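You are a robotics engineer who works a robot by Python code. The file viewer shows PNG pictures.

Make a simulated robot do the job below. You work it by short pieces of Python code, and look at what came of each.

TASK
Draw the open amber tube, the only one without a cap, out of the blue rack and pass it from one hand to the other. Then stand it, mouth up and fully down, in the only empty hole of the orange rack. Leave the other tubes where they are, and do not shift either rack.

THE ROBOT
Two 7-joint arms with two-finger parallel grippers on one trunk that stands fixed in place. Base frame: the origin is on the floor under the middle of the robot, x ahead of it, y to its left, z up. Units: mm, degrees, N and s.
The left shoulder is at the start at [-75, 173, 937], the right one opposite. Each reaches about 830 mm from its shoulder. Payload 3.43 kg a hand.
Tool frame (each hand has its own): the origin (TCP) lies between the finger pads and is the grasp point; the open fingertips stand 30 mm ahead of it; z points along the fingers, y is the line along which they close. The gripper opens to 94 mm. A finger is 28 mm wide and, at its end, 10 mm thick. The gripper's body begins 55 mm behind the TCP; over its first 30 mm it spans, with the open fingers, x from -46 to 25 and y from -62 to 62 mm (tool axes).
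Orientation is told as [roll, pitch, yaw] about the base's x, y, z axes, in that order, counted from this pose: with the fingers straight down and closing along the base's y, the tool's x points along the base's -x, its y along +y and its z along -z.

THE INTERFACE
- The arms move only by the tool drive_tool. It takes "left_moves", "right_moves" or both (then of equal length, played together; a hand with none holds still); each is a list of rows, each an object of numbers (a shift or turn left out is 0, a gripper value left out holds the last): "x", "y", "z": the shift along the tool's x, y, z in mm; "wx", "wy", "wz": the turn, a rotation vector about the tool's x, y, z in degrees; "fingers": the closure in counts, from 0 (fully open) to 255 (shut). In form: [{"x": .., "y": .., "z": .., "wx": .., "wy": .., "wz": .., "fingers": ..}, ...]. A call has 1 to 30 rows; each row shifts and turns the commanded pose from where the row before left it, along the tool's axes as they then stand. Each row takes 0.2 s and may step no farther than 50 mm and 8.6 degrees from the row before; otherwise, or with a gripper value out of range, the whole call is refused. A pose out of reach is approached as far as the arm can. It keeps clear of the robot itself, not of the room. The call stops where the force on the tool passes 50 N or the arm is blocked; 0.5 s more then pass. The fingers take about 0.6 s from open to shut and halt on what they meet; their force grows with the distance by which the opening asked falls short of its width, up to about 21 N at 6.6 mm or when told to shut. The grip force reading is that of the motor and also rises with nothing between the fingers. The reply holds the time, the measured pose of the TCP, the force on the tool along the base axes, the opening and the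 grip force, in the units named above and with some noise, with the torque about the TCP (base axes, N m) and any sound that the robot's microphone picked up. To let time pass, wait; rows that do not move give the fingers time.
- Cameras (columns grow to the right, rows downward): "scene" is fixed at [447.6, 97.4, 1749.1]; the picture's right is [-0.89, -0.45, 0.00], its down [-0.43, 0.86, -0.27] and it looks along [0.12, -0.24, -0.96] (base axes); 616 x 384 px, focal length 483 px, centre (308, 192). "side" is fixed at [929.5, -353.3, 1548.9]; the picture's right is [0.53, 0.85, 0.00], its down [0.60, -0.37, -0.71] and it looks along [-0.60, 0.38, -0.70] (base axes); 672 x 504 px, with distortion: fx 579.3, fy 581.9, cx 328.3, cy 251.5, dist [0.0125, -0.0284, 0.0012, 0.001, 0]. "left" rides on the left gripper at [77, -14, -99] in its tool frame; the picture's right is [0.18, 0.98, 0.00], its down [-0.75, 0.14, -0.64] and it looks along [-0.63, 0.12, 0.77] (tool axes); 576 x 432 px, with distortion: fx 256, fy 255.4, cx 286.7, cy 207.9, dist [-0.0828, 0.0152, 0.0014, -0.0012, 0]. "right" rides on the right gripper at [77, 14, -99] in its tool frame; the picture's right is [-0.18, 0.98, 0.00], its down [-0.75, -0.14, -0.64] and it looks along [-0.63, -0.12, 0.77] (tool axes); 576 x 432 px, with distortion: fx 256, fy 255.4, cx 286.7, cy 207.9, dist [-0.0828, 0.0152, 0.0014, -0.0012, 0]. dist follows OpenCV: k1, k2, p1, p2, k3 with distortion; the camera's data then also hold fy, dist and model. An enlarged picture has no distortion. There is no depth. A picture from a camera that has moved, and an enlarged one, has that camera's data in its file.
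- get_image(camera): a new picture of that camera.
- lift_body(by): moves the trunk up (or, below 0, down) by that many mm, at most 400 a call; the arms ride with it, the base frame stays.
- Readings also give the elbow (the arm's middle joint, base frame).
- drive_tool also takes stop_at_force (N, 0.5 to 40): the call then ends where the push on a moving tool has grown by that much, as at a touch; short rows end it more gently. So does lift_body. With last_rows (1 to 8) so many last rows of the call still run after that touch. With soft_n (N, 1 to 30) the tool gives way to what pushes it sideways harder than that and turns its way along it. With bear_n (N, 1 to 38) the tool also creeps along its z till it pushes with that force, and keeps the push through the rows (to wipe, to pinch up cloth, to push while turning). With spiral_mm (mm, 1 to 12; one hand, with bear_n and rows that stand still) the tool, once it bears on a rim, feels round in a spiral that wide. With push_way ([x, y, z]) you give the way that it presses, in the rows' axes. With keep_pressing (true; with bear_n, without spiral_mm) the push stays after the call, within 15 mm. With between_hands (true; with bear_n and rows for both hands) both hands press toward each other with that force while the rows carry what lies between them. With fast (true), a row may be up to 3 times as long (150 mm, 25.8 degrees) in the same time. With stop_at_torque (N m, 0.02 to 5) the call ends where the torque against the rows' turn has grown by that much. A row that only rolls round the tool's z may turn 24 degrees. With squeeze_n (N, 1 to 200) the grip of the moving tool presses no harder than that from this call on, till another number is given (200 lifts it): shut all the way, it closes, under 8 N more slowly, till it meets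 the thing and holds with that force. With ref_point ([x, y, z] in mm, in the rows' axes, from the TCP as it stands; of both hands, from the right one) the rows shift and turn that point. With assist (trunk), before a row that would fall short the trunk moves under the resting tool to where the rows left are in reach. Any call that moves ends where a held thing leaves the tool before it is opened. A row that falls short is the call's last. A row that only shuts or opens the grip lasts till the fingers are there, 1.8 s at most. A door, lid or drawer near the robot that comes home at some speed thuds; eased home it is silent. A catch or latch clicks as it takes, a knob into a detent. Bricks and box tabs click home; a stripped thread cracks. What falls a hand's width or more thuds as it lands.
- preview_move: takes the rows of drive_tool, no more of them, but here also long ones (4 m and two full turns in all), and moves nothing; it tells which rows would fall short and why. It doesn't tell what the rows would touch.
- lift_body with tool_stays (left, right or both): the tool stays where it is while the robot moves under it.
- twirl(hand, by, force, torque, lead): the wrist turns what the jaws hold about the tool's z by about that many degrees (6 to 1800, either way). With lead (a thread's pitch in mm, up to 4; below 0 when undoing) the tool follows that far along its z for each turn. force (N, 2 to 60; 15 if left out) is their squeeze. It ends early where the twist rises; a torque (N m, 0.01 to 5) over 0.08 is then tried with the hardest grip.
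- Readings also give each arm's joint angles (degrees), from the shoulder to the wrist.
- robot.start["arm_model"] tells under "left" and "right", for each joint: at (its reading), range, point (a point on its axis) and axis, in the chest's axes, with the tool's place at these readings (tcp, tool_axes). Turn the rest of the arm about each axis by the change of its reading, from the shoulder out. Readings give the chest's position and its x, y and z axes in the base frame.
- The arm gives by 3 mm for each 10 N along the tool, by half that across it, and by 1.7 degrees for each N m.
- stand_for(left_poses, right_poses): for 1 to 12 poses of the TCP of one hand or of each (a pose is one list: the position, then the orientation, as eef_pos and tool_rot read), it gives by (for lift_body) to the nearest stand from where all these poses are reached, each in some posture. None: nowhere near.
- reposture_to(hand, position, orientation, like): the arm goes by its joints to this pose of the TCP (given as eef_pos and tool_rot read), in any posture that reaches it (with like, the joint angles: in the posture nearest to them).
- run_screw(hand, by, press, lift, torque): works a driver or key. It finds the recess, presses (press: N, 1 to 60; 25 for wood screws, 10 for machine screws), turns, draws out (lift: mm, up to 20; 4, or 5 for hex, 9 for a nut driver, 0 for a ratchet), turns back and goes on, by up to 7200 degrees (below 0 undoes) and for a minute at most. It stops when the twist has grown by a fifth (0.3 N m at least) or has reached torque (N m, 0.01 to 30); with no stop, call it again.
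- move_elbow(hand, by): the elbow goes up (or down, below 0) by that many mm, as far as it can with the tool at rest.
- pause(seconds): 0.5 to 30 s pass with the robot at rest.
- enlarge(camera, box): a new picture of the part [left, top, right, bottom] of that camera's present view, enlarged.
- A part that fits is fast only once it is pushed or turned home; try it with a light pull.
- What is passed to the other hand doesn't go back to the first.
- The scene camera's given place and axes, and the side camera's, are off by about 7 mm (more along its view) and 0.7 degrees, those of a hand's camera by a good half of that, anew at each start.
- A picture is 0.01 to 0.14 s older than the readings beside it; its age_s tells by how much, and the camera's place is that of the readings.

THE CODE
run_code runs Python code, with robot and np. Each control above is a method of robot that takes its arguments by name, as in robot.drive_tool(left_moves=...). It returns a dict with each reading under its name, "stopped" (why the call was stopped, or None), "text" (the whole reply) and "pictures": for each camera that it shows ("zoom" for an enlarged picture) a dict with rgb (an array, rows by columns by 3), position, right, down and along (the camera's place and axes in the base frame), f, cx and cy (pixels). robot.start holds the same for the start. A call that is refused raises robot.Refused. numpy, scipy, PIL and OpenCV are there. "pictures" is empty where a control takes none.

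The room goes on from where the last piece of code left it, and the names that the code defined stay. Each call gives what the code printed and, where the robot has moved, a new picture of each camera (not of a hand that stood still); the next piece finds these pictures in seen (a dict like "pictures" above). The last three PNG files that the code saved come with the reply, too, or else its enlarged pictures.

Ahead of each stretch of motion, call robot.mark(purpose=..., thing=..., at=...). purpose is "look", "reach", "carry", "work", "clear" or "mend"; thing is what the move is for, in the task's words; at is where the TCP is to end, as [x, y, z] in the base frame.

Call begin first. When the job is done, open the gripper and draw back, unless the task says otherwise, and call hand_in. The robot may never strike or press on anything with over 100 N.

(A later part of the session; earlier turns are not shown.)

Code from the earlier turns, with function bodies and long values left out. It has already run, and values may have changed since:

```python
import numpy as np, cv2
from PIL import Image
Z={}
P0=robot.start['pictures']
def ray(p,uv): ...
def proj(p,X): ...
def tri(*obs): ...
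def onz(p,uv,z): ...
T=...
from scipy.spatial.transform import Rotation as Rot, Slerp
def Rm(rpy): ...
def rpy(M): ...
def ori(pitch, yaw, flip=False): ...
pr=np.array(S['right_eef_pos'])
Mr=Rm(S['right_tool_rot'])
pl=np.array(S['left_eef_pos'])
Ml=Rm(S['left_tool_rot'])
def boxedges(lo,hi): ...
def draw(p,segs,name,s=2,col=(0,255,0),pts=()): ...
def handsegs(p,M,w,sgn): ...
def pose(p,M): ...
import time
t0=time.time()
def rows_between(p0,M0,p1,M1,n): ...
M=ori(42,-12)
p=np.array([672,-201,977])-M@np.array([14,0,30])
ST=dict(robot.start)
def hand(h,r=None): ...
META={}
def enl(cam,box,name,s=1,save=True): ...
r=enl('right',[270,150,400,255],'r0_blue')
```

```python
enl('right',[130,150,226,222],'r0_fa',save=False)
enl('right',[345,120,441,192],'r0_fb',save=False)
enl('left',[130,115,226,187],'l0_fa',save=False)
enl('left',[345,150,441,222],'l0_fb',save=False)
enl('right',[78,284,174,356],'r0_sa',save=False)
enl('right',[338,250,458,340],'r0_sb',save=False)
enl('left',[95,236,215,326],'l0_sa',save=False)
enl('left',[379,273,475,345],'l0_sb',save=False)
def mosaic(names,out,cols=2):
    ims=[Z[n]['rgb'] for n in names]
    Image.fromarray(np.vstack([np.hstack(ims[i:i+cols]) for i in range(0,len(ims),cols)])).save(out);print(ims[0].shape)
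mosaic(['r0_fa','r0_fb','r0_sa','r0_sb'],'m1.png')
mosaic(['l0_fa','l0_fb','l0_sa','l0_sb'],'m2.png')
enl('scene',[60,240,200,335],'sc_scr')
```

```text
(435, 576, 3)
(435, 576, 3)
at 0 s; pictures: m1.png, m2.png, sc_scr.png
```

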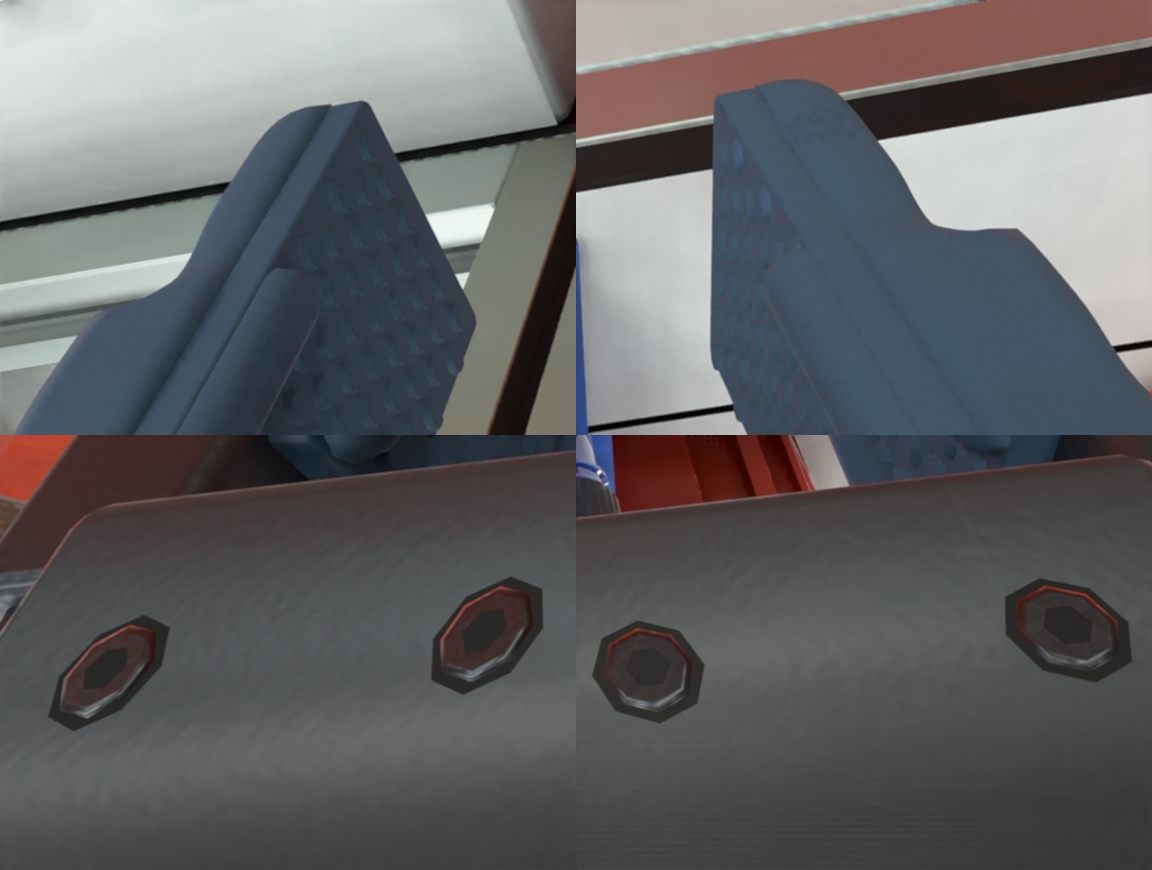

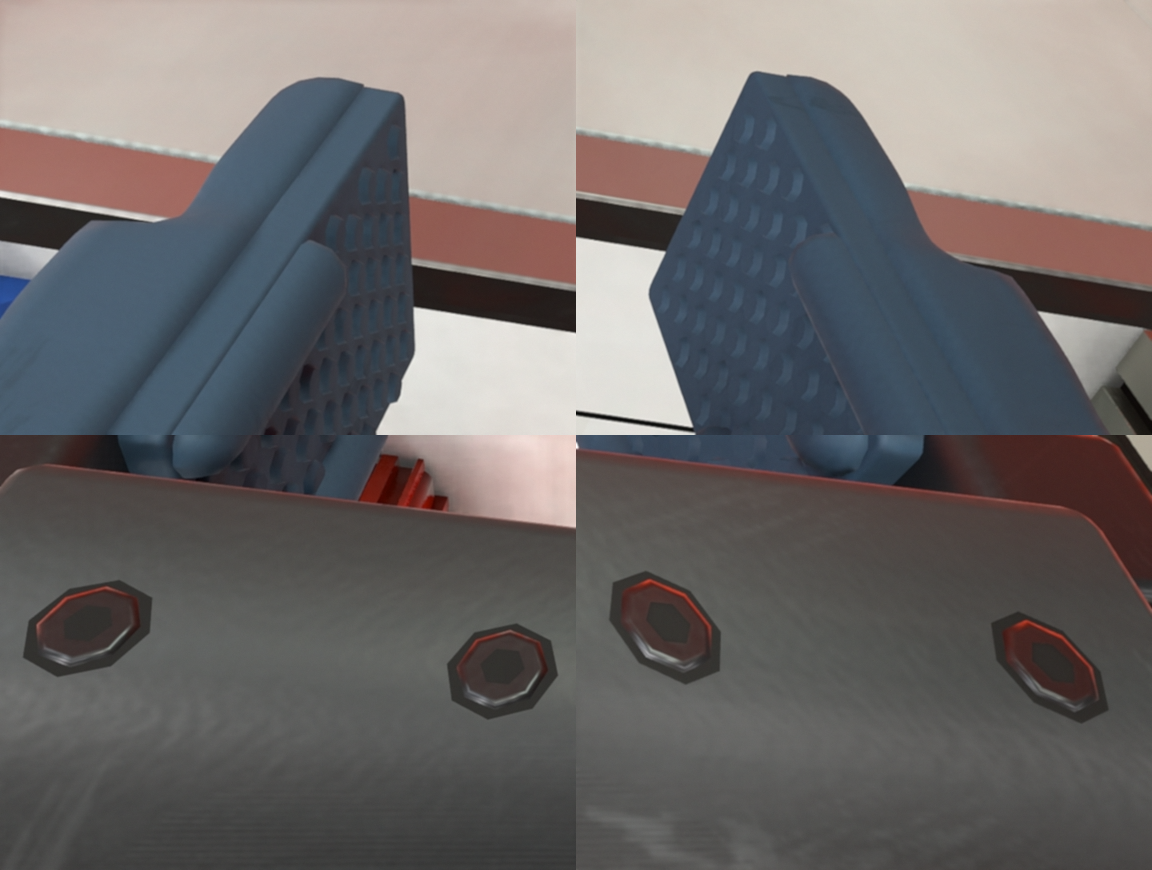

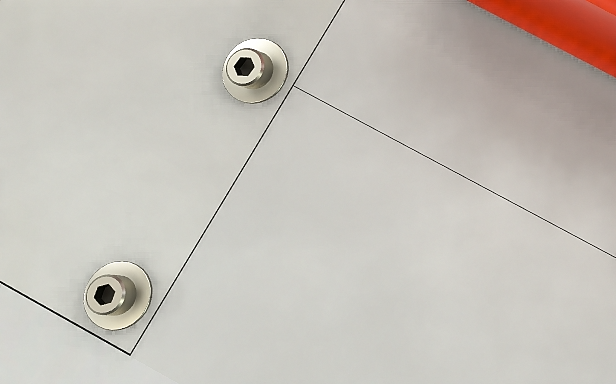

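```python
from scipy.optimize import least_squares
OBS=[]  # (picture, point id, uv, sigma px)
name_of={id(v):k for k,v in Z.items()}
for k,v in T.items():
    if k in('post corner',): continue
    for p,uv in v: OBS.append((name_of[id(p)],k,uv,2.5 if (k.startswith('or t') and len(k)==5) or k in('blue hole','or top near left','or top near right') else 1.2))
def add(pid,*a,s=1.5):
    for n,uv in zip(a[::2],a[1::2]): OBS.append((n,pid,uv,s))
add('white top','r0_blue',(280,362)); add('screw','r0_blue',(369,219.5)); add('blue corner near right','r0_blue',(191,215),s=2)
add('or top near left','r0_or',(320,214),'l0_or',(306,299)); add('or top near right','r0_or',(206,229),'l0_or',(183,286))
add('or hole','l0_or',(242,333)); add('or base near right','l0_or',(180,83),s=2)
add('green','r0_btn',(452,209),'si_btn',(562,112),'sc_btn',(231,310),s=2.5)
add('blueb','r0_btn',(115,274),'si_btn',(100,327),'sc_btn',(342,72),s=2.5)
add('corner2','r0_or',(484,326),'sc_scr',(131,355)); add('stud2','r0_or',(450,370),'sc_scr',(104,296))
add('tj','sc_scr',(293,86),'si_or',(622,374)); add('stud1','sc_scr',(244,67),'si_or',(664,390))
# hand-fixed: ('s',hand,xsign,index) screws, ('f',hand,xsign,ysign) fingertip inner corners
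add(('s','right',1,0),'r0_sa',(106,668-435),s=4);add(('s','right',1,1),'r0_sa',(485,632-435),s=4)
add(('s','right',1,2),'r0_sb',(648-576,668-435),s=4);add(('s','right',1,3),'r0_sb',(1068-576,625-435),s=4)
add(('s','left',1,0),'l0_sa',(87,623-435),s=4);add(('s','left',1,1),'l0_sa',(502,667-435),s=4)
add(('s','left',1,2),'l0_sb',(667-576,623-435),s=4);add(('s','left',1,3),'l0_sb',(1052-576,663-435),s=4)
add(('f','right',1,-1),'r0_fa',(367,100),s=4);add(('f','right',-1,-1),'r0_fa',(477,320),s=4)
add(('f','right',1,1),'r0_fb',(715-576,95),s=4);add(('f','right',-1,1),'r0_fb',(711-576,362),s=5)
add(('f','left',1,-1),'l0_fa',(404,93),s=4);add(('f','left',-1,-1),'l0_fa',(415,358),s=5)
add(('f','left',1,1),'l0_fb',(752-576,70),s=4);add(('f','left',-1,1),'l0_fb',(648-576,294),s=4)
for i,uv in enumerate([(469,561),(565,529),(795,454),(881,427)]): add(('s','right',-1,i),'si_rg',(uv[0]/2,uv[1]/2),s=1.5 if i<2 else 2.5)
for i,uv in enumerate([(531,141),(660,107)]): add(('s','left',-1,i),'si_lg',(uv[0]/2,uv[1]/2),s=2)
add(('f','left',1,1),'si_lg',(462,305),s=3);add(('f','left',-1,1),'si_lg',(521.5,344),s=3);add(('f','left',-1,-1),'si_lg',(210,441),s=3)
add(('f','right',1,1),'si_rg',(462.5,351.5),s=2);add(('f','right',-1,1),'si_rg',(488,385.5),s=2);add(('f','right',-1,-1),'si_rg',(263,468),s=2)
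CAMS=['scene','side','left','right']; CX=np.zeros(24); HP=np.array([22,20,38,-62,13.7,0.3,29.7])
def corr(p,cam,cx=None):
    c=(CX if cx is None else cx)[6*CAMS.index(cam):][:6]
    A=np.array([p['right'],p['down'],p['along']]).T
    q=dict(p);q['position']=p['position']+A@c[:3];B=A@Rot.from_rotvec(c[3:],degrees=True).as_matrix()
    q['right'],q['down'],q['along']=B.T;return q
def C(n): return corr(Z[n],META[n]['cam'])
def hpt(pid,n,hp):
    t,h,sx,i=pid;p,M=META[n][h];w=META[n][h[0]+'w']
    v=[sx*hp[0],[-hp[2],-hp[1],hp[1],hp[2]][i],hp[3]] if t=='s' else [sx*hp[4],i*(w/2+hp[5]),hp[6]]
    return p+M@np.array(v)
def BA(show=True):
    global CX,HP,W
    ids=sorted({o[1] for o in OBS if isinstance(o[1],str)})
    X0=[tri(*[(C(o[0]),o[2]) for o in OBS if o[1]==k])[0] for k in ids]
    pics=sorted({o[0] for o in OBS})
    sig=np.array([5,5,8,.5,.5,.5]*2+[3,3,3,.35,.35,.35]*2)
    def f(x):
        cs={n:corr(Z[n],META[n]['cam'],x[:24]) for n in pics};hp=x[24:31];X=x[31:].reshape(-1,3)
        r=[(proj(cs[n],X[ids.index(k)] if isinstance(k,str) else hpt(k,n,hp))-uv)/s for n,k,uv,s in OBS]
        return np.concatenate(r+[x[:24]/sig,(hp-[22,20,38,-62,13.7,0.3,29.7])/[5,5,5,5,.7,1,1]])
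    s=least_squares(f,np.concatenate([CX,HP,np.ravel(X0)]),loss='soft_l1',f_scale=1.5)
    CX=s.x[:24];HP=s.x[24:31];W=dict(zip(ids,s.x[31:].reshape(-1,3)))
    sd=np.sqrt(np.diag(np.linalg.inv(s.jac.T@s.jac)))
    print('rms',np.sqrt(np.mean(s.fun**2)));print(np.round(CX.reshape(4,6),2).tolist());print(HP)
    if show:
        for i,k in enumerate(ids): print(k,W[k],sd[31+3*i:34+3*i])
    for i,o in enumerate(OBS):
        if np.abs(s.fun[2*i:2*i+2]).max()>2: print('  big',o,s.fun[2*i:2*i+2])
BA()
```

```text
rms 0.39963533499486353
[[-0.48, 3.47, -7.42, -0.04, -0.42, 0.04], [0.94, -0.65, 1.01, -0.09, 0.09, 0.4], [1.63, -0.17, 6.49, -0.04, -0.08, -0.26], [3.93, 0.02, 6.64, 0.11, -0.35, 0.21]]
[ 24.4  21.8  39.7 -65.3  13.8   1.   29.2]
amber top [ 675.6 -198.   995.7] [0.9 0.6 1.3]
black top [ 594.9 -197.7  998.4] [1.  0.6 1.5]
blue corner far left [ 695.7 -179.1  947.1] [1.1 0.7 1.7]
blue corner near right [ 500.9 -217.5  947.9] [0.9 0.5 1.4]
blue hole [ 560.2 -198.2  946.6] [1.4 1.  2.4]
blueb [ 402.9 -486.9  857.5] [1.  1.2 1.9]
corner2 [811.3 285.3 848.1] [1.8 2.2 2.9]
green [ 403.4 -386.1  857.5] [0.9 0.9 1.9]
or base far right [782.5   0.4 853.5] [1.3 1.2 2. ]
or base near right [587.6   0.1 851.8] [1.1 0.9 1.8]
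or hole [608.8  40.  946.2] [1.  0.9 1.5]
or t1 [648.8  40.1 992.5] [1.2 1.3 2.3]
or t2 [687.1  39.8 992.9] [1.2 1.4 2.3]
or t3 [725.4  39.8 992.4] [1.2 1.4 2.3]
or t4 [764.5  39.8 991.9] [1.2 1.4 2.3]
or top far left [782.9  58.9 947. ] [1.1 1.2 1.8]
or top far right [782.6  20.5 947.4] [1.1 1.2 1.8]
or top near left [587.1  59.4 947.3] [1.  0.9 1.6]
or top near right [587.5  20.7 947.5] [1.  0.8 1.6]
screw [ 590.9 -144.4  856.3] [1.1 0.7 1.8]
stud1 [831.  152.3 861.4] [1.4 1.6 2.2]
stud2 [831.1 266.9 861.1] [1.9 2.1 2.9]
tj [811.4 150.4 848.6] [1.4 1.6 2.3]
white top [ 519.4 -197.7  998.7] [0.8 0.5 1.3]
yellow top [ 633.  -197.8  998.1] [1.  0.7 1.5]
at 0 s; pictures: none, as the robot has not moved
```

```python
def circ(c,r,ax=(0,0,1),n=48):
    ax=np.array(ax,float);ax/=np.linalg.norm(ax);a=np.cross(ax,[0,1,0]);a/=np.linalg.norm(a);b=np.cross(ax,a)
    P=[np.array(c)+r*(np.cos(t)*a+np.sin(t)*b) for t in np.linspace(0,2*np.pi,n+1)]
    return list(zip(P[:-1:2],P[1::2]))
top=W['amber top']
for n,px in (('sc_amb',dict(mouth=110,ring=122,body=100)),('si_amb',dict(mouth=154,ring=169,body=139,hole=152))):
    c=C(n);d=(top-c['position'])@c['along'];print(n,d,{k:round(v*(d+dz)/c['f'],1) for (k,v),dz in zip(px.items(),(0,17,35,40))})
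hole=np.array([674.3,-198.1,947.3])
ax=top-hole;ax/=np.linalg.norm(ax)
segs=circ(top,12,ax)+circ(top-ax*21,13.7,ax)+circ(hole,12.7)
draw(C('sc_amb'),segs,'o1.png');draw(C('si_amb'),segs,'o2.png')
t=W['or t1'];segs=circ(t,12)+circ(t-[0,0,21],13.7)+circ(W['or hole'],12.7)
enl('side',[425,295,505,355],'si_or2',save=False)
draw(C('si_or2'),segs,'o3.png')
```

```text
sc_amb 832.5802709688995 {'mouth': np.float64(24.7), 'ring': np.float64(28.0), 'body': np.float64(23.4)}
si_amb 599.5851248744259 {'mouth': np.float64(25.0), 'ring': np.float64(28.2), 'body': np.float64(23.9), 'hole': np.float64(26.3)}
at 0 s; pictures: o1.png, o2.png, o3.png
```

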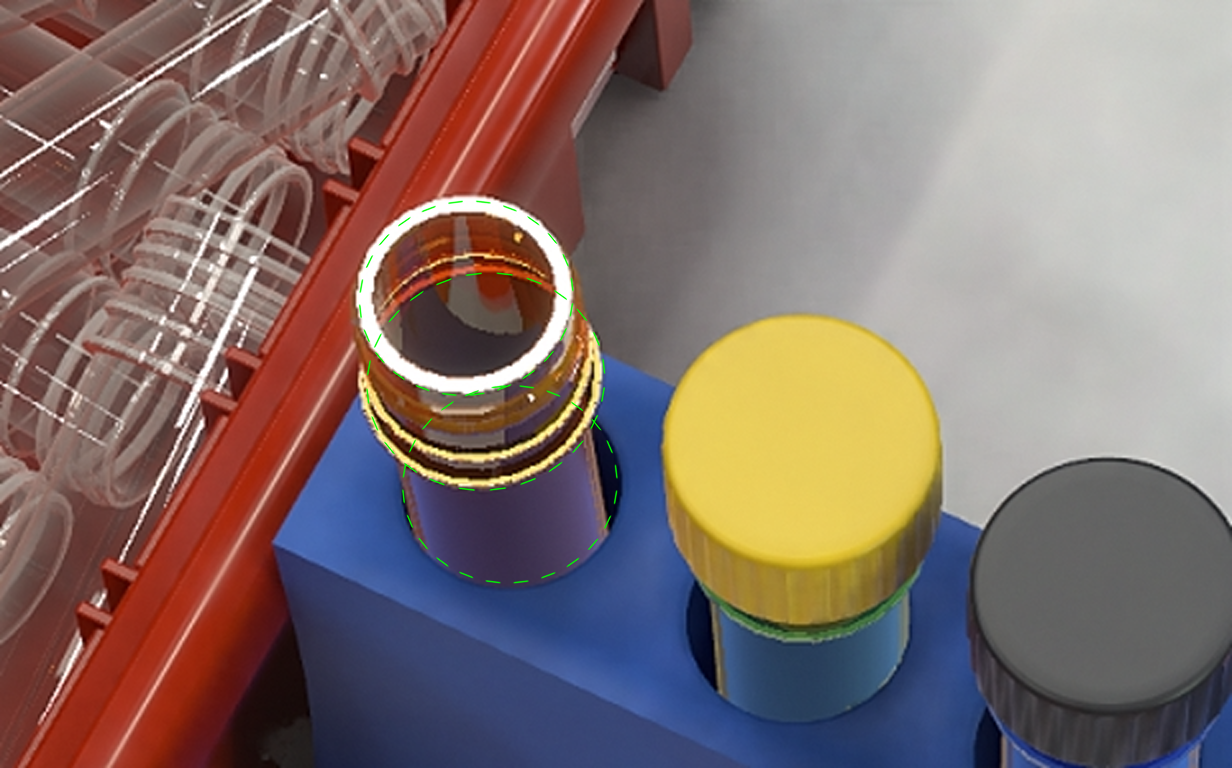

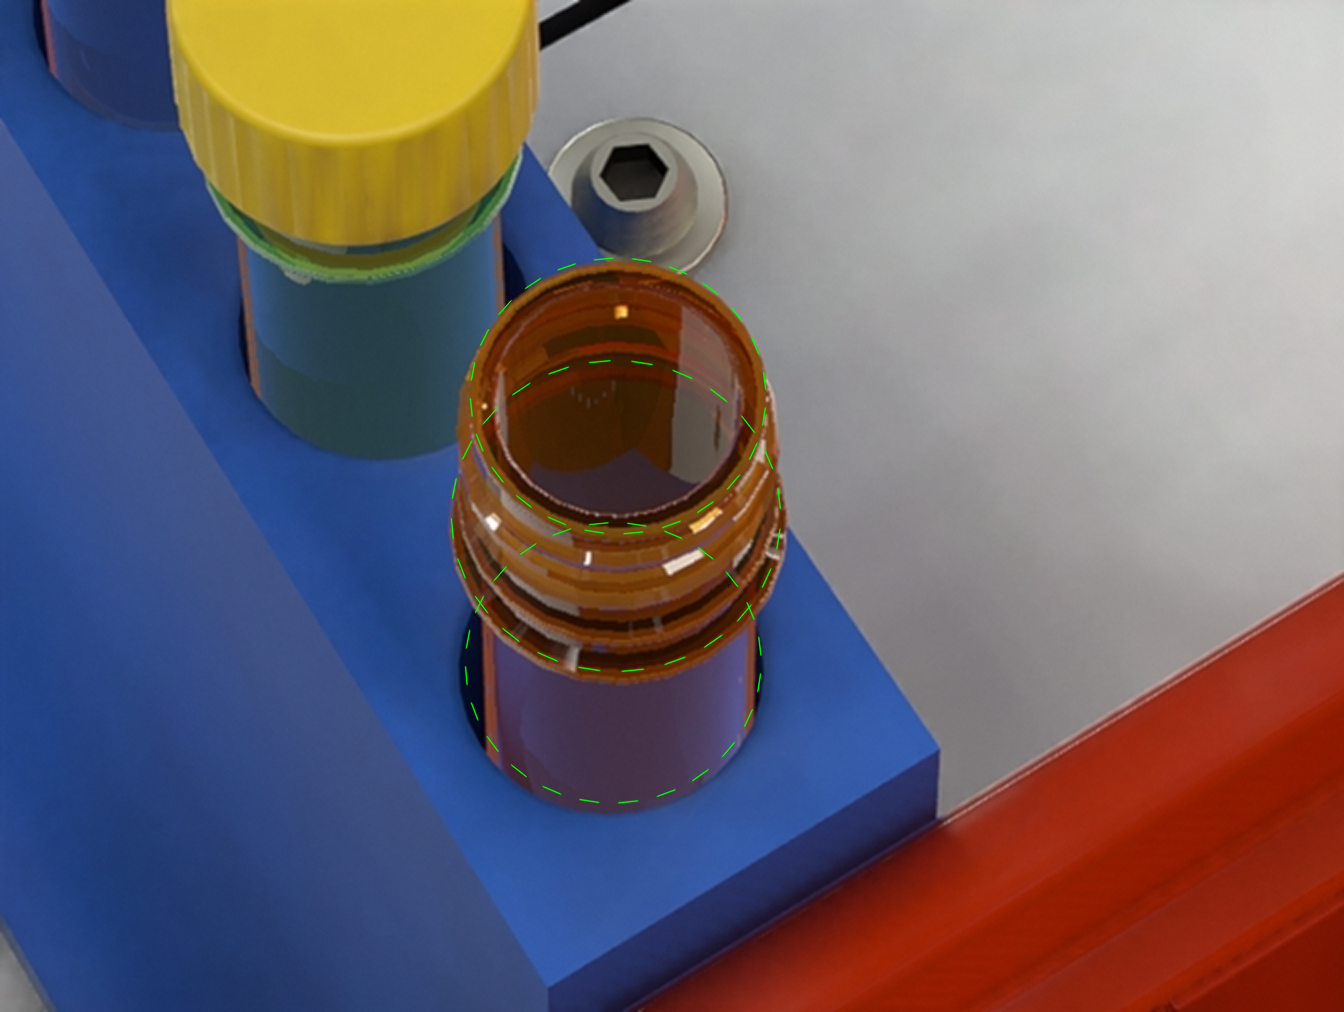

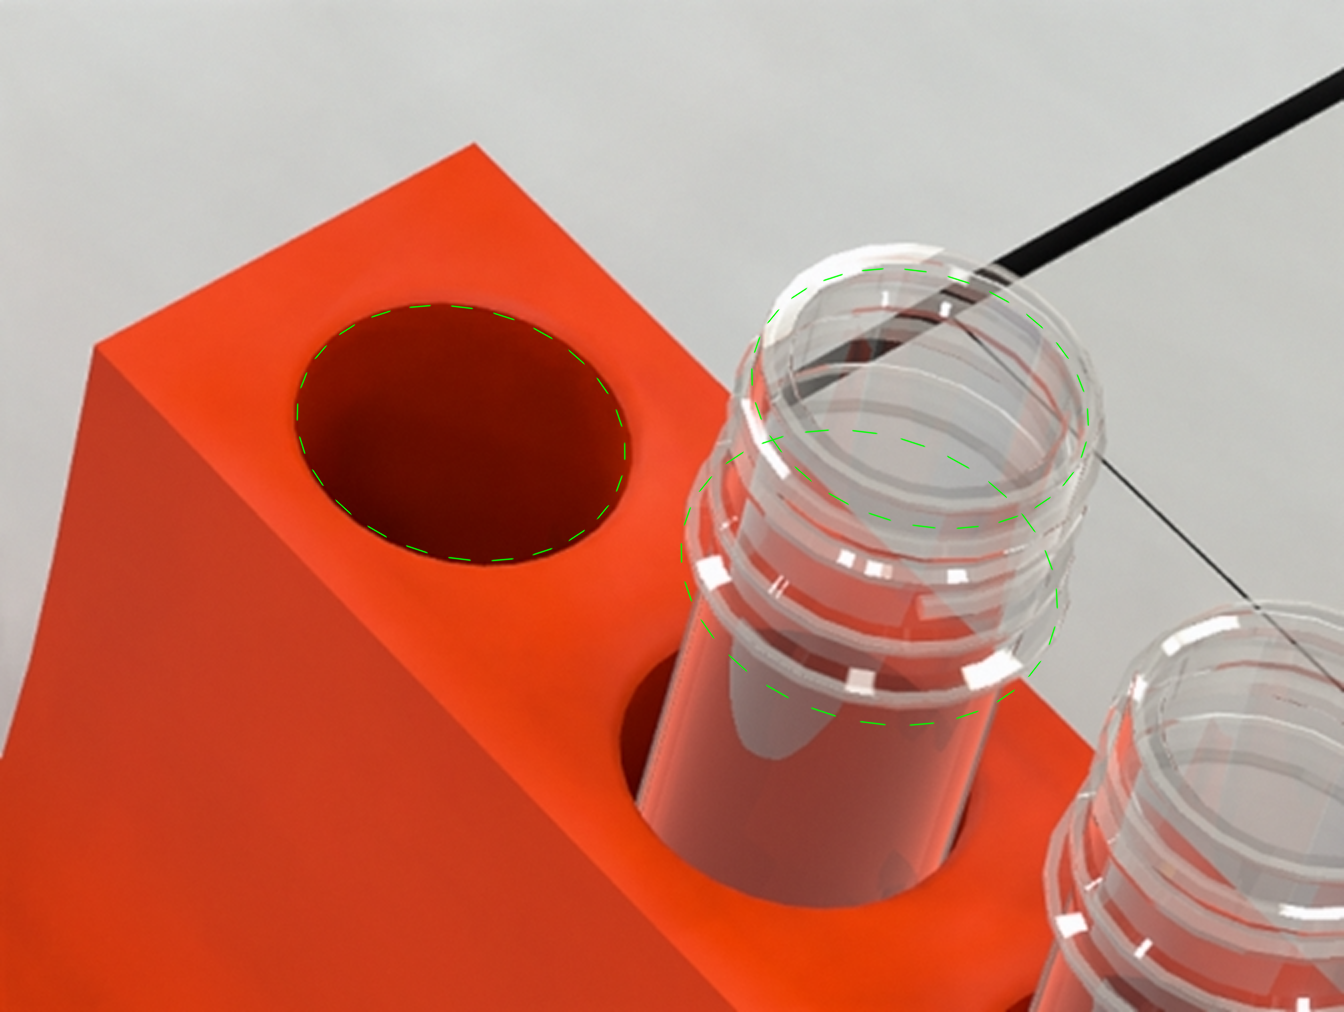

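```python
OBS[:]=[o for o in OBS if o[1] not in('or t1','or t2','or t3','or t4')]
Mg=ori(40,-10)
pg=W['amber top']+[-0.5,0,-17]-Mg@np.array([14,0,29.5])
print(pg)
robot.mark(purpose='reach',thing='open amber tube',at=[float(v) for v in pg])
r=robot.lift_body(by=118,tool_stays='both');ST.update(r);print(r['text'])
p,M=hand('right')
rows=rows_between(p,M,pg+[0,0,40],Mg,10)+rows_between(pg+[0,0,40],Mg,pg,Mg,2)+rows_between(pg,Mg,pg+[0,0,110],Mg,5)
print(robot.preview_move(right_moves=rows))
```

```text
[ 661.7 -195.7 1008.3]
t: 2.6
left_eef_pos: [281.8, 88.9, 1178.0]
left_tool_rot: [-0.1, 0.0, 0.0]
left_wrist_force: [-0.5, -0.7, -0.3]
left_torque: [-0.03, -0.03, -0.05]
left_width: 94.2
left_grasp_force: 0.0
left_joint angles: [-30.8, 1.6, 4.3, 100.0, -18.9, 86.9, 36.8]
left_elbow: [35.7, 262.0, 1367.0]
right_eef_pos: [362.5, -228.0, 1116.5]
right_tool_rot: [0.0, 0.0, -0.1]
right_wrist_force: [0.0, 0.6, 0.3]
right_torque: [0.02, -0.02, -0.03]
right_width: 94.1
right_grasp_force: 0.1
right_joint angles: [0.6, 6.3, 8.9, 95.6, -21.9, 77.6, 12.2]
right_elbow: [68.8, -276.7, 1353.5]
trunk travel left (down, up): [-332.0, 3.0]
chest position: [-53.1, 0.5, 1060.2]
chest axes: [[0.9973, 0.0, -0.0728], [0.0, 1.0, 0.0], [0.0728, 0.0, 0.9973]]
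{'stopped': None, 'text': 'every row is in reach', 'every row is in reach': '', 'pictures': {}}
at 3 s; pictures: scene, side
```

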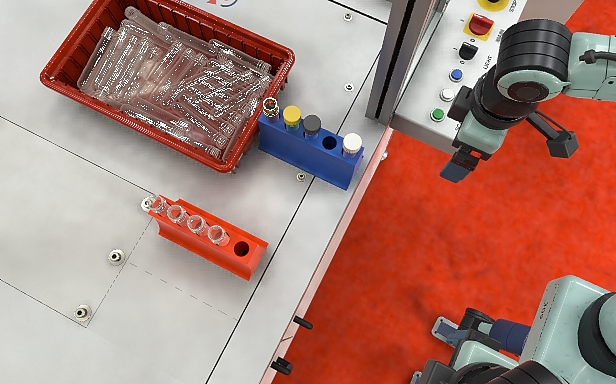

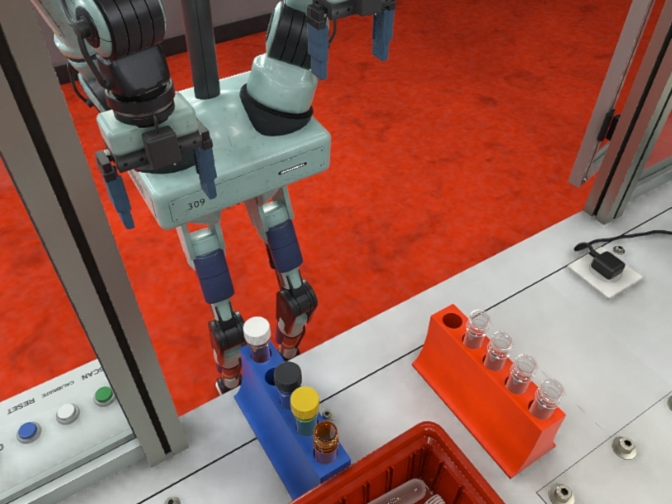

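```python
def to_rows(p,M,poses,fing=None):
    out=[]
    for i,(q,N) in enumerate(poses):
        d=M.T@(q-p);w=Rot.from_matrix(M.T@N).as_rotvec(degrees=True)
        row=dict(zip(['x','y','z','wx','wy','wz'],map(float,list(d)+list(w))))
        if fing is not None: row['fingers']=int(round(fing[i] if hasattr(fing,'__len__') else fing))
        out.append(row);p,M=q,N
    return out
def ease(n):
    v=np.minimum(1,np.minimum(np.arange(1,n+1)-.3,np.arange(n,0,-1)-.5)/max(1,min(3.,n/3)));return np.cumsum(v)/v.sum()
def path(p0,M0,p1,M1,n,via=()):
    from math import comb
    P=[np.array(a,float) for a in [p0,*via,p1]];k=len(P)-1;sl=Slerp([0,1],Rot.from_matrix([M0,M1]))
    return [(sum(comb(k,j)*s**j*(1-s)**(k-j)*P[j] for j in range(k+1)),sl(min(s,1)).as_matrix()) for s in ease(n)]
def cnt(w): return 255*(1-w/94.2)
def stat(rows): return max(np.linalg.norm([r['x'],r['y'],r['z']]) for r in rows),max(np.linalg.norm([r['wx'],r['wy'],r['wz']]) for r in rows)
def mark(a,b,c): robot.mark(purpose=a,thing=b,at=[float(v) for v in c])
Mg=ori(45,-5)
pg=W['amber top']+[-0.5,0,-17]-Mg@np.array([14,0,29.5])
p,M=hand('right');pre=pg+[-4,0,32]
rows=to_rows(p,M,path(p,M,pre,Mg,13,via=[pre+[-90,-5,60]]),np.linspace(10,cnt(44),13))
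pv=robot.preview_move(right_moves=rows+rows_between(pre,Mg,pg,Mg,2)+rows_between(pg,Mg,pg+[0,0,125],Mg,5))
print(stat(rows),pv['text'],pre)
if pv['text']=='every row is in reach':
    mark('reach','open amber tube',pg)
    r=robot.drive_tool(right_moves=rows);ST.update(r);print(r['text'])
    CMD={'right':(pre,Mg),'left':hand('left')}
```

```text
(np.float64(36.317854748485324), np.float64(4.436491449038613)) every row is in reach [ 660.2 -197.1 1041.4]
t: 5.8
left_eef_pos: [283.9, 90.3, 1178.6]
left_tool_rot: [-0.1, 0.0, 0.0]
left_wrist_force: [-0.5, -0.1, -0.3]
left_torque: [0.02, 0.04, 0.0]
left_width: 94.2
left_grasp_force: 0.1
left_joint angles: [-30.9, 1.6, 4.3, 99.9, -18.9, 87.0, 36.8]
left_elbow: [35.7, 262.0, 1367.0]
right_eef_pos: [661.6, -196.2, 1042.1]
right_tool_rot: [0.0, -45.0, -4.9]
right_wrist_force: [-0.1, 1.0, -0.1]
right_torque: [0.02, 0.01, 0.01]
right_width: 43.8
right_grasp_force: 0.1
right_joint angles: [-6.7, 40.7, -2.7, 68.1, -44.0, 27.9, 32.8]
right_elbow: [227.7, -227.6, 1259.2]
right joints allow a turn about the tool's z of: [200.0, -220.0]
trunk travel left (down, up): [-332.0, 3.0]
chest position: [-52.7, 0.2, 1060.3]
chest axes: [[0.9973, 0.0, -0.0732], [0.0, 1.0, 0.0], [0.0732, 0.0, 0.9973]]
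at 6 s; pictures: scene, right, side
```

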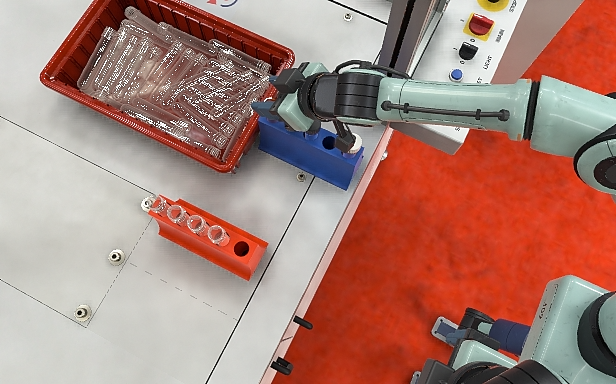

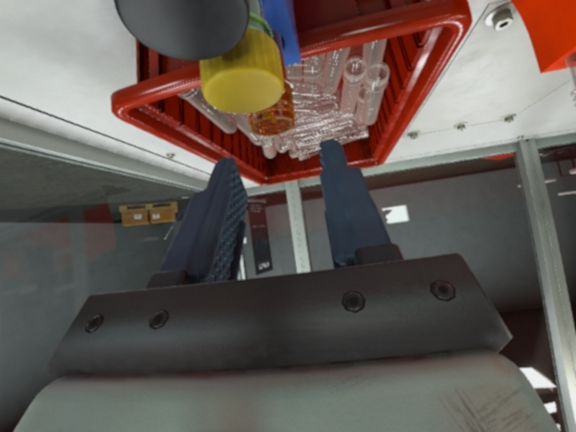

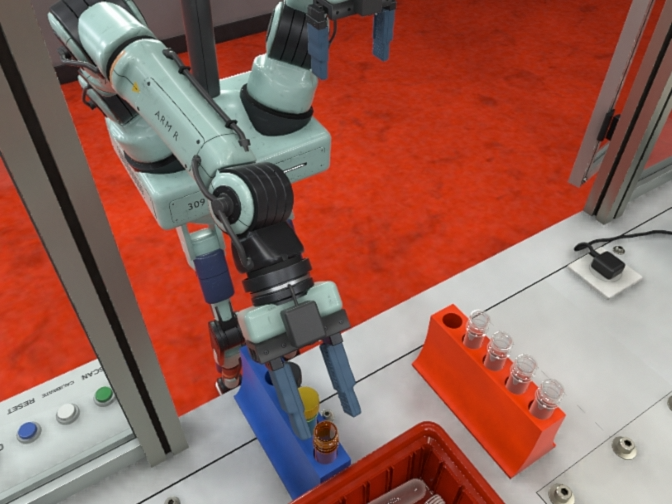

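```python
def apply(pM,rows):
    p,M=pM
    for r in rows:
        p=p+M@np.array([r.get(k,0) for k in 'xyz']);M=M@Rot.from_rotvec([r.get(k,0) for k in('wx','wy','wz')],degrees=True).as_matrix()
    return p,M
CMD={'right':apply((pr,Mr),rows),'left':(pl,Ml)};print(CMD['right'][0],rpy(CMD['right'][1]))
enl('right',[190,55,350,175],'r1_a',2)
enl('side',[235,320,385,460],'si1',2)
enl('scene',[235,60,338,124],'sc1',2);
```

```text
[ 661.4 -196.5 1041.9] [ -0.  -45.   -4.9]
at 6 s; pictures: r1_a.png, si1.png, sc1.png
```

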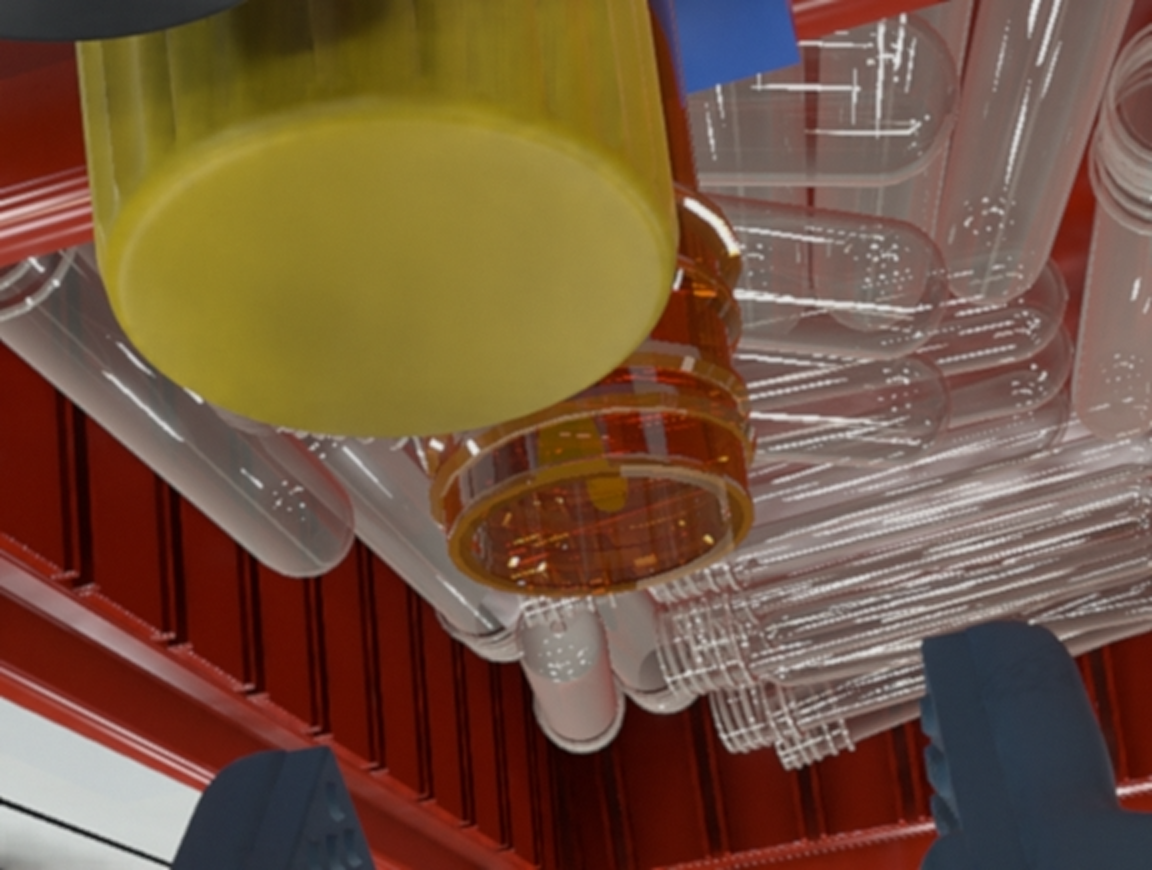

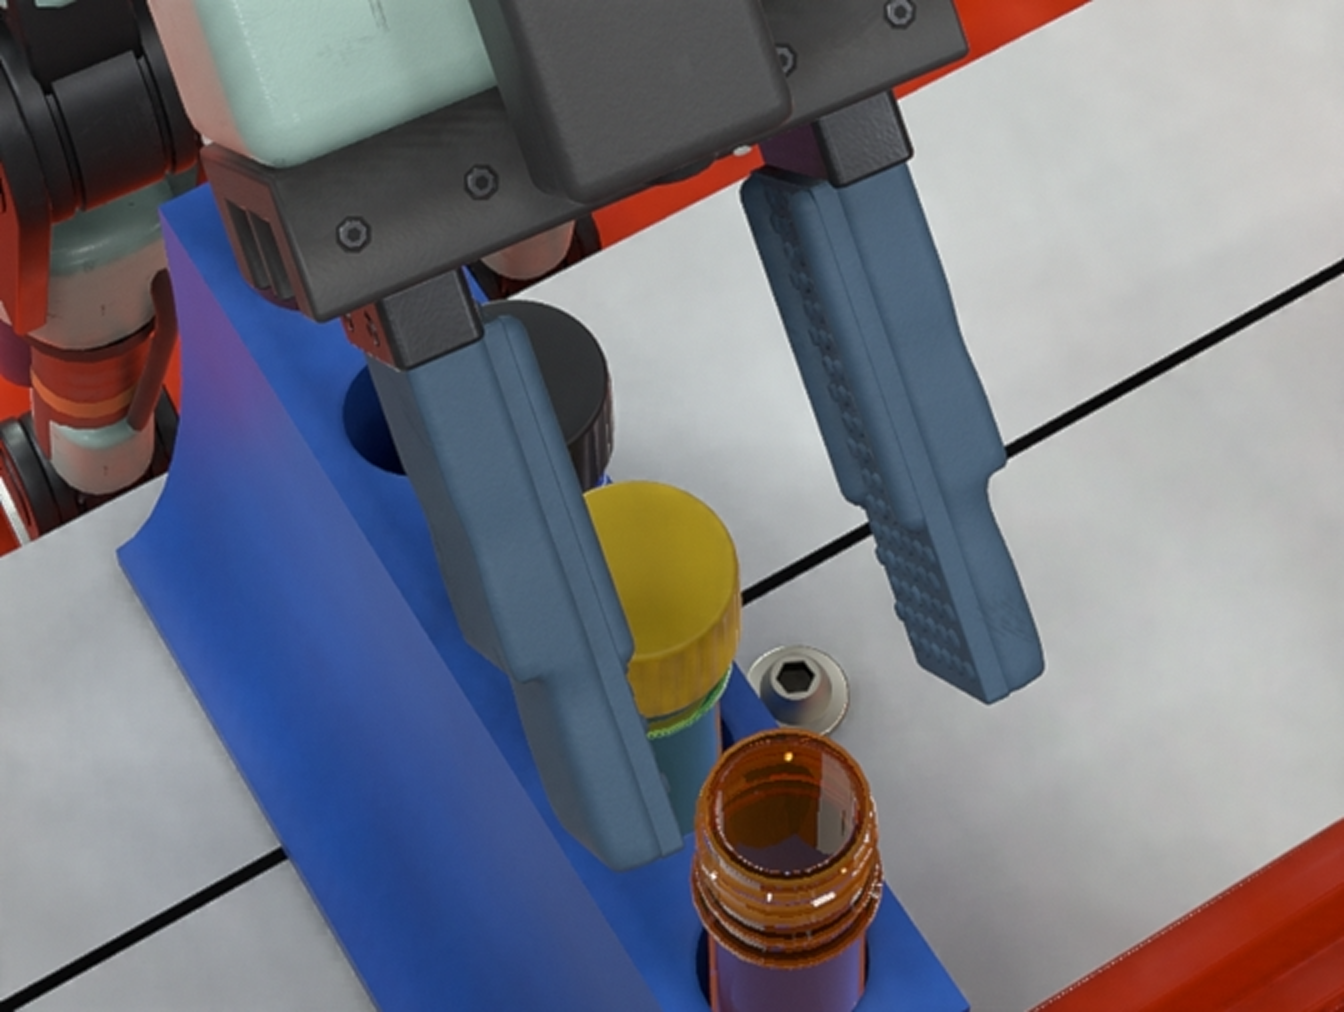

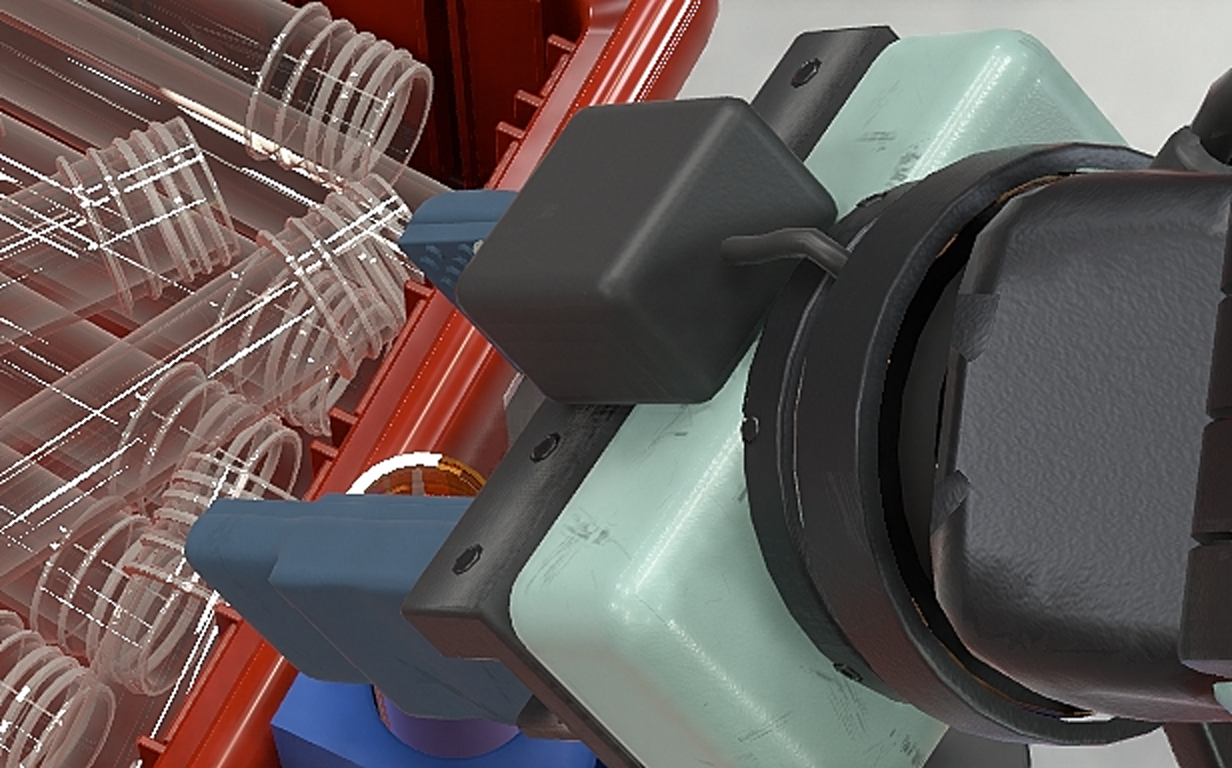

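```python
def add2(pid,n,uv,s=1.5):
    uv=(uv[0]/2,uv[1]/2)
    X=W.get(pid) if isinstance(pid,str) else hpt(pid,n,HP)
    if X is not None: print(pid,n,'pred-obs',proj(C(n),X)-uv)
    add(pid,n,uv,s=s)
add2('amber top','r1_a',(601,528.5));add2('blue corner far left','r1_a',(799,63))
add2(('f','right',1,-1),'r1_a',(330,745),2.5);add2(('f','right',1,1),'r1_a',(921,638),2.5)
for i,uv in enumerate([(352,234),(481,182),(780,60),(899,12)]): add2(('s','right',-1,i),'si1',uv,1.5)
add2(('f','right',-1,1),'si1',(988,704),2);add2(('f','right',1,1),'si1',(918,665),2);add2(('f','right',-1,-1),'si1',(683,848),2)
for i,uv in [(0,(805,72)),(2,(543,447)),(3,(466,559))]: add2(('s','right',-1,i),'sc1',uv,1.5)
add2(('f','right',-1,-1),'sc1',(397,243),2)
BA()
```

```text
amber top r1_a pred-obs [-2.8 -1.5]
blue corner far left r1_a pred-obs [-5.7 -2.7]
('f', 'right', 1, -1) r1_a pred-obs [3.3 5.1]
('f', 'right', 1, 1) r1_a pred-obs [-1.7  8. ]
('s', 'right', -1, 0) si1 pred-obs [ 0.9 -2. ]
('s', 'right', -1, 1) si1 pred-obs [ 0.6 -2.5]
('s', 'right', -1, 2) si1 pred-obs [ 1.6 -3.5]
('s', 'right', -1, 3) si1 pred-obs [ 1.8 -4.1]
('f', 'right', -1, 1) si1 pred-obs [ 3.  -2.7]
('f', 'right', 1, 1) si1 pred-obs [ 2.5 -3.3]
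('f', 'right', -1, -1) si1 pred-obs [ 4.1 -2.6]
('s', 'right', -1, 0) sc1 pred-obs [-0.5 -3.4]
('s', 'right', -1, 2) sc1 pred-obs [-0.  -2.3]
('s', 'right', -1, 3) sc1 pred-obs [-0.5 -1.9]
('f', 'right', -1, -1) sc1 pred-obs [-4.1 -2.3]
rms 0.500107882141567
[[1.81, 2.0, -9.08, -0.14, -0.6, -0.03], [0.92, -2.94, 0.62, -0.28, 0.12, 0.28], [1.5, -0.36, 6.96, -0.07, -0.01, -0.31], [3.82, -0.17, 7.16, 0.03, -0.27, 0.16]]
[ 24.2  21.7  39.6 -64.9  13.8   1.   29.6]
amber top [ 676.1 -197.6  996.1] [0.6 0.2 0.6]
black top [ 595.4 -197.4  998.8] [0.7 0.5 1.1]
blue corner far left [ 696.5 -178.4  947.7] [0.7 0.3 0.7]
blue corner near right [ 501.4 -217.3  947.8] [0.7 0.5 1.2]
blue hole [ 560.8 -197.9  946.8] [1.2 1.  2.3]
blueb [ 404.1 -486.9  856.9] [0.8 1.  1.7]
corner2 [812.5 287.5 847.4] [1.6 1.7 2.3]
green [ 404.3 -386.1  856.9] [0.7 0.7 1.7]
or base far right [783.3   1.5 853.7] [1.  0.8 1.6]
or base near right [588.2   0.8 851.4] [0.8 0.7 1.5]
or hole [609.1  40.7 946. ] [0.7 0.7 1.2]
or top far left [783.4  59.8 947.7] [0.9 0.8 1.2]
or top far right [783.2  21.4 948.1] [0.9 0.8 1.2]
or top near left [587.3  60.  947. ] [0.9 0.7 1.2]
or top near right [587.8  21.2 947.2] [0.8 0.6 1.2]
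screw [ 591.7 -143.9  856.1] [0.8 0.5 1.5]
stud1 [831.8 153.8 861.7] [1.1 1.2 1.7]
stud2 [832.4 269.1 860.5] [1.7 1.7 2.3]
tj [812.3 151.9 848.8] [1.1 1.2 1.8]
white top [ 519.8 -197.5  998.7] [0.6 0.4 1. ]
yellow top [ 633.6 -197.5  998.6] [0.7 0.5 1.1]
  big ('r1_a', ('f', 'right', 1, 1), (460.5, 319.0), 2.5) [-0.7  2.5]
at 6 s; pictures: none, as the robot has not moved
```

```python
def go(fing=None,show=True,**kw):
    hs=[h for h in('left','right') if h in kw];a={}
    for h in hs: a[h+'_moves']=to_rows(*CMD[h],kw.pop(h),(fing or {}).get(h))
    r=robot.drive_tool(**a,**kw);ST.update(r)
    for h in hs: CMD[h]=apply(CMD[h],a[h+'_moves']) if not r['stopped'] else hand(h)
    if show: print(r['text'])
    print('stopped:',r['stopped'],{h:hand(h)[0]-CMD[h][0] for h in hs});return r
pg=W['amber top']+[-0.6,0,-18.5]-Mg@np.array([13.8,0,29.6])
mark('reach','open amber tube',pg)
r=go(right=path(*CMD['right'],pg,Mg,5),show=False)
print(r['right_eef_pos'],r['right_wrist_force'])
if not r['stopped'] and np.linalg.norm(hand('right')[0]-pg)<1.5 and np.linalg.norm(r['right_wrist_force'])<3:
    r=go(right=[CMD['right']],fing={'right':255},squeeze_n=12)
enl('side',[270,390,382,474],'si2');enl('right',[220,100,350,200],'r2');
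```

```text
stopped: None {'right': array([ 0.2, -1. , -0.5])}
[664.6, -197.6, 1007.8] [-0.1, 0.0, 0.0]
t: 8.5
left_eef_pos: [283.9, 90.3, 1178.6]
left_tool_rot: [-0.1, 0.0, 0.0]
left_wrist_force: [0.2, -0.7, 0.2]
left_mean force: [0.02, -0.1, -0.14]
left_torque: [0.0, -0.02, -0.01]
left_width: 94.2
left_grasp_force: 0.0
left_joint angles: [-30.9, 1.6, 4.3, 99.9, -18.9, 87.0, 36.8]
left_elbow: [35.7, 262.0, 1367.0]
right_eef_pos: [664.7, -197.7, 1007.7]
right_tool_rot: [-0.2, -45.0, -4.8]
right_wrist_force: [-0.3, 0.6, -0.7]
right_mean force: [-0.23, 0.01, 0.04]
right_torque: [0.02, 0.01, -0.02]
right_width: 25.2
right_grasp_force: 12.4
right_joint angles: [-6.6, 43.4, -5.1, 69.2, -45.2, 23.6, 35.2]
right_elbow: [235.6, -222.9, 1243.8]
right joints allow a turn about the tool's z of: [210.0, -220.0]
trunk travel left (down, up): [-332.0, 3.0]
chest position: [-52.7, 0.2, 1060.3]
chest axes: [[0.9973, 0.0, -0.0732], [0.0, 1.0, 0.0], [0.0732, 0.0, 0.9973]]
stopped: None {'right': array([ 0.3, -1.1, -0.6])}
at 9 s; pictures: scene, right, side, si2.png, r2.png
```

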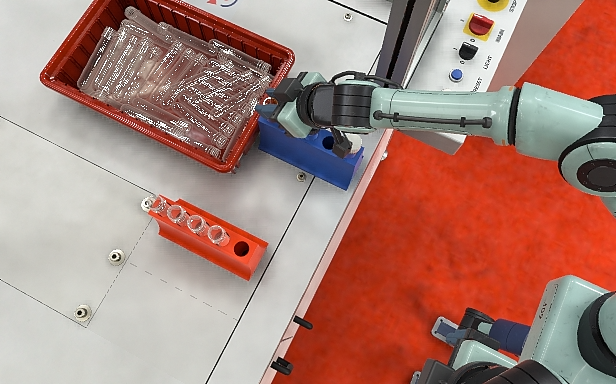

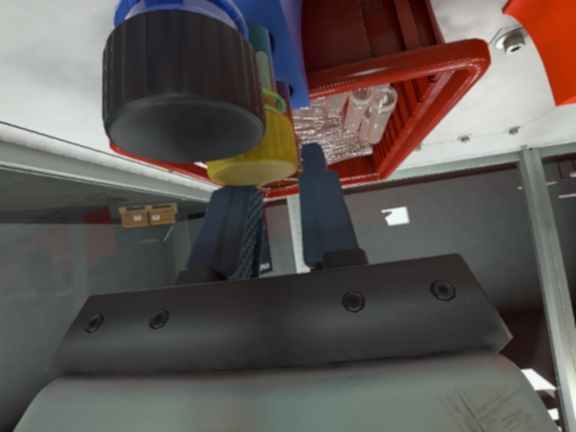

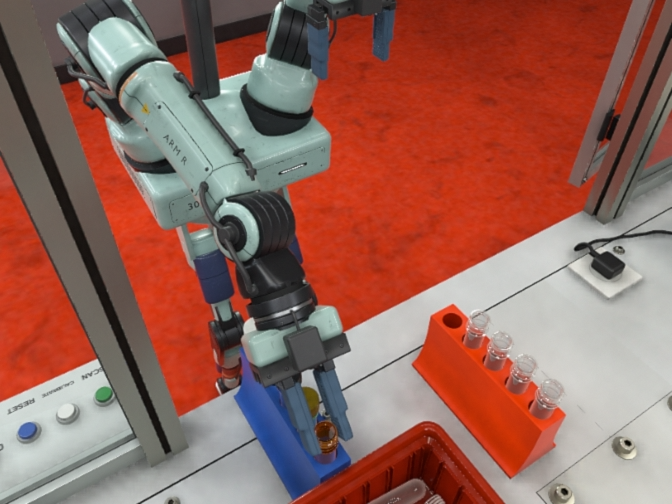

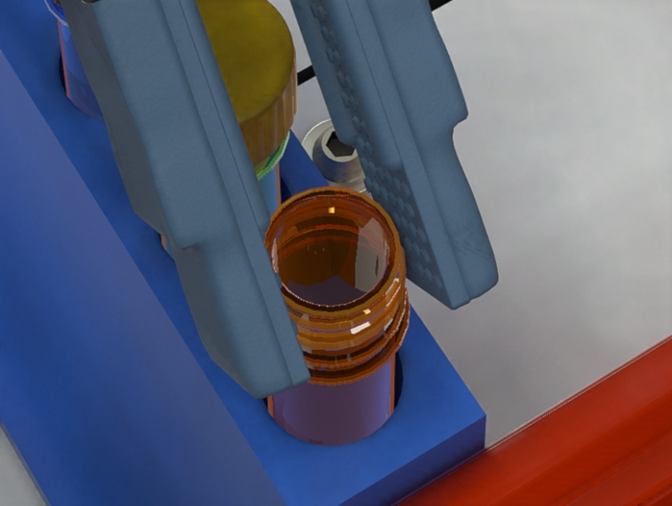

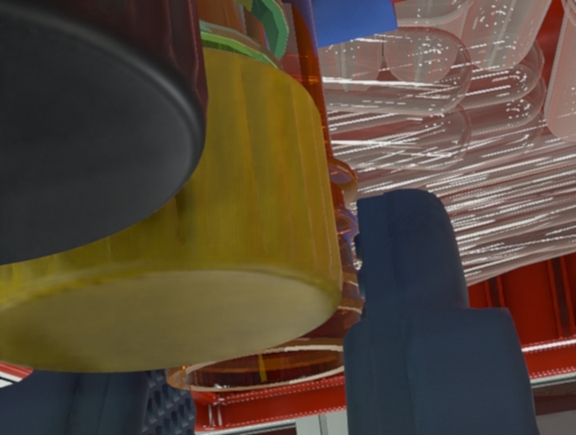

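```python
print(proj(C('si2'),W['blue corner far left']), onz(C('si2'),(331,250),996.1))
up=CMD['right'][0]+[-0.5,0,108]
mark('carry','open amber tube',up)
r=go(right=path(*CMD['right'],up,Mg,12))
enl('side',[290,330,440,480],'si3',2);enl('scene',[215,60,335,140],'sc3',2);enl('right',[150,0,400,200],'r3',2);
```

```text
[485.6 415.3] [ 676.1 -198.3  996.1]
t: 11.3
left_eef_pos: [284.0, 90.3, 1178.6]
left_tool_rot: [-0.1, 0.0, 0.0]
left_wrist_force: [0.2, 0.3, 0.0]
left_torque: [-0.04, 0.0, -0.01]
left_width: 94.2
left_grasp_force: 0.2
left_joint angles: [-30.9, 1.6, 4.3, 99.9, -18.9, 87.0, 36.8]
left_elbow: [35.7, 262.0, 1367.0]
right_eef_pos: [663.7, -195.4, 1116.3]
right_tool_rot: [-0.1, -45.0, -4.9]
right_wrist_force: [-0.4, 0.8, -0.5]
right_torque: [-0.01, -0.01, 0.02]
right_width: 25.1
right_grasp_force: 11.9
right_joint angles: [-6.9, 39.1, 2.0, 57.3, -38.8, 40.2, 24.0]
right_elbow: [225.9, -221.5, 1263.7]
right joints allow a turn about the tool's z of: [190.0, -200.0]
trunk travel left (down, up): [-332.0, 3.0]
chest position: [-52.7, 0.2, 1060.3]
chest axes: [[0.9973, 0.0, -0.0732], [0.0, 1.0, 0.0], [0.0732, 0.0, 0.9973]]
stopped: None {'right': array([-0.2,  1.2,  0. ])}
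at 11 s; pictures: scene, right, side, si3.png, sc3.png, r3.png
```

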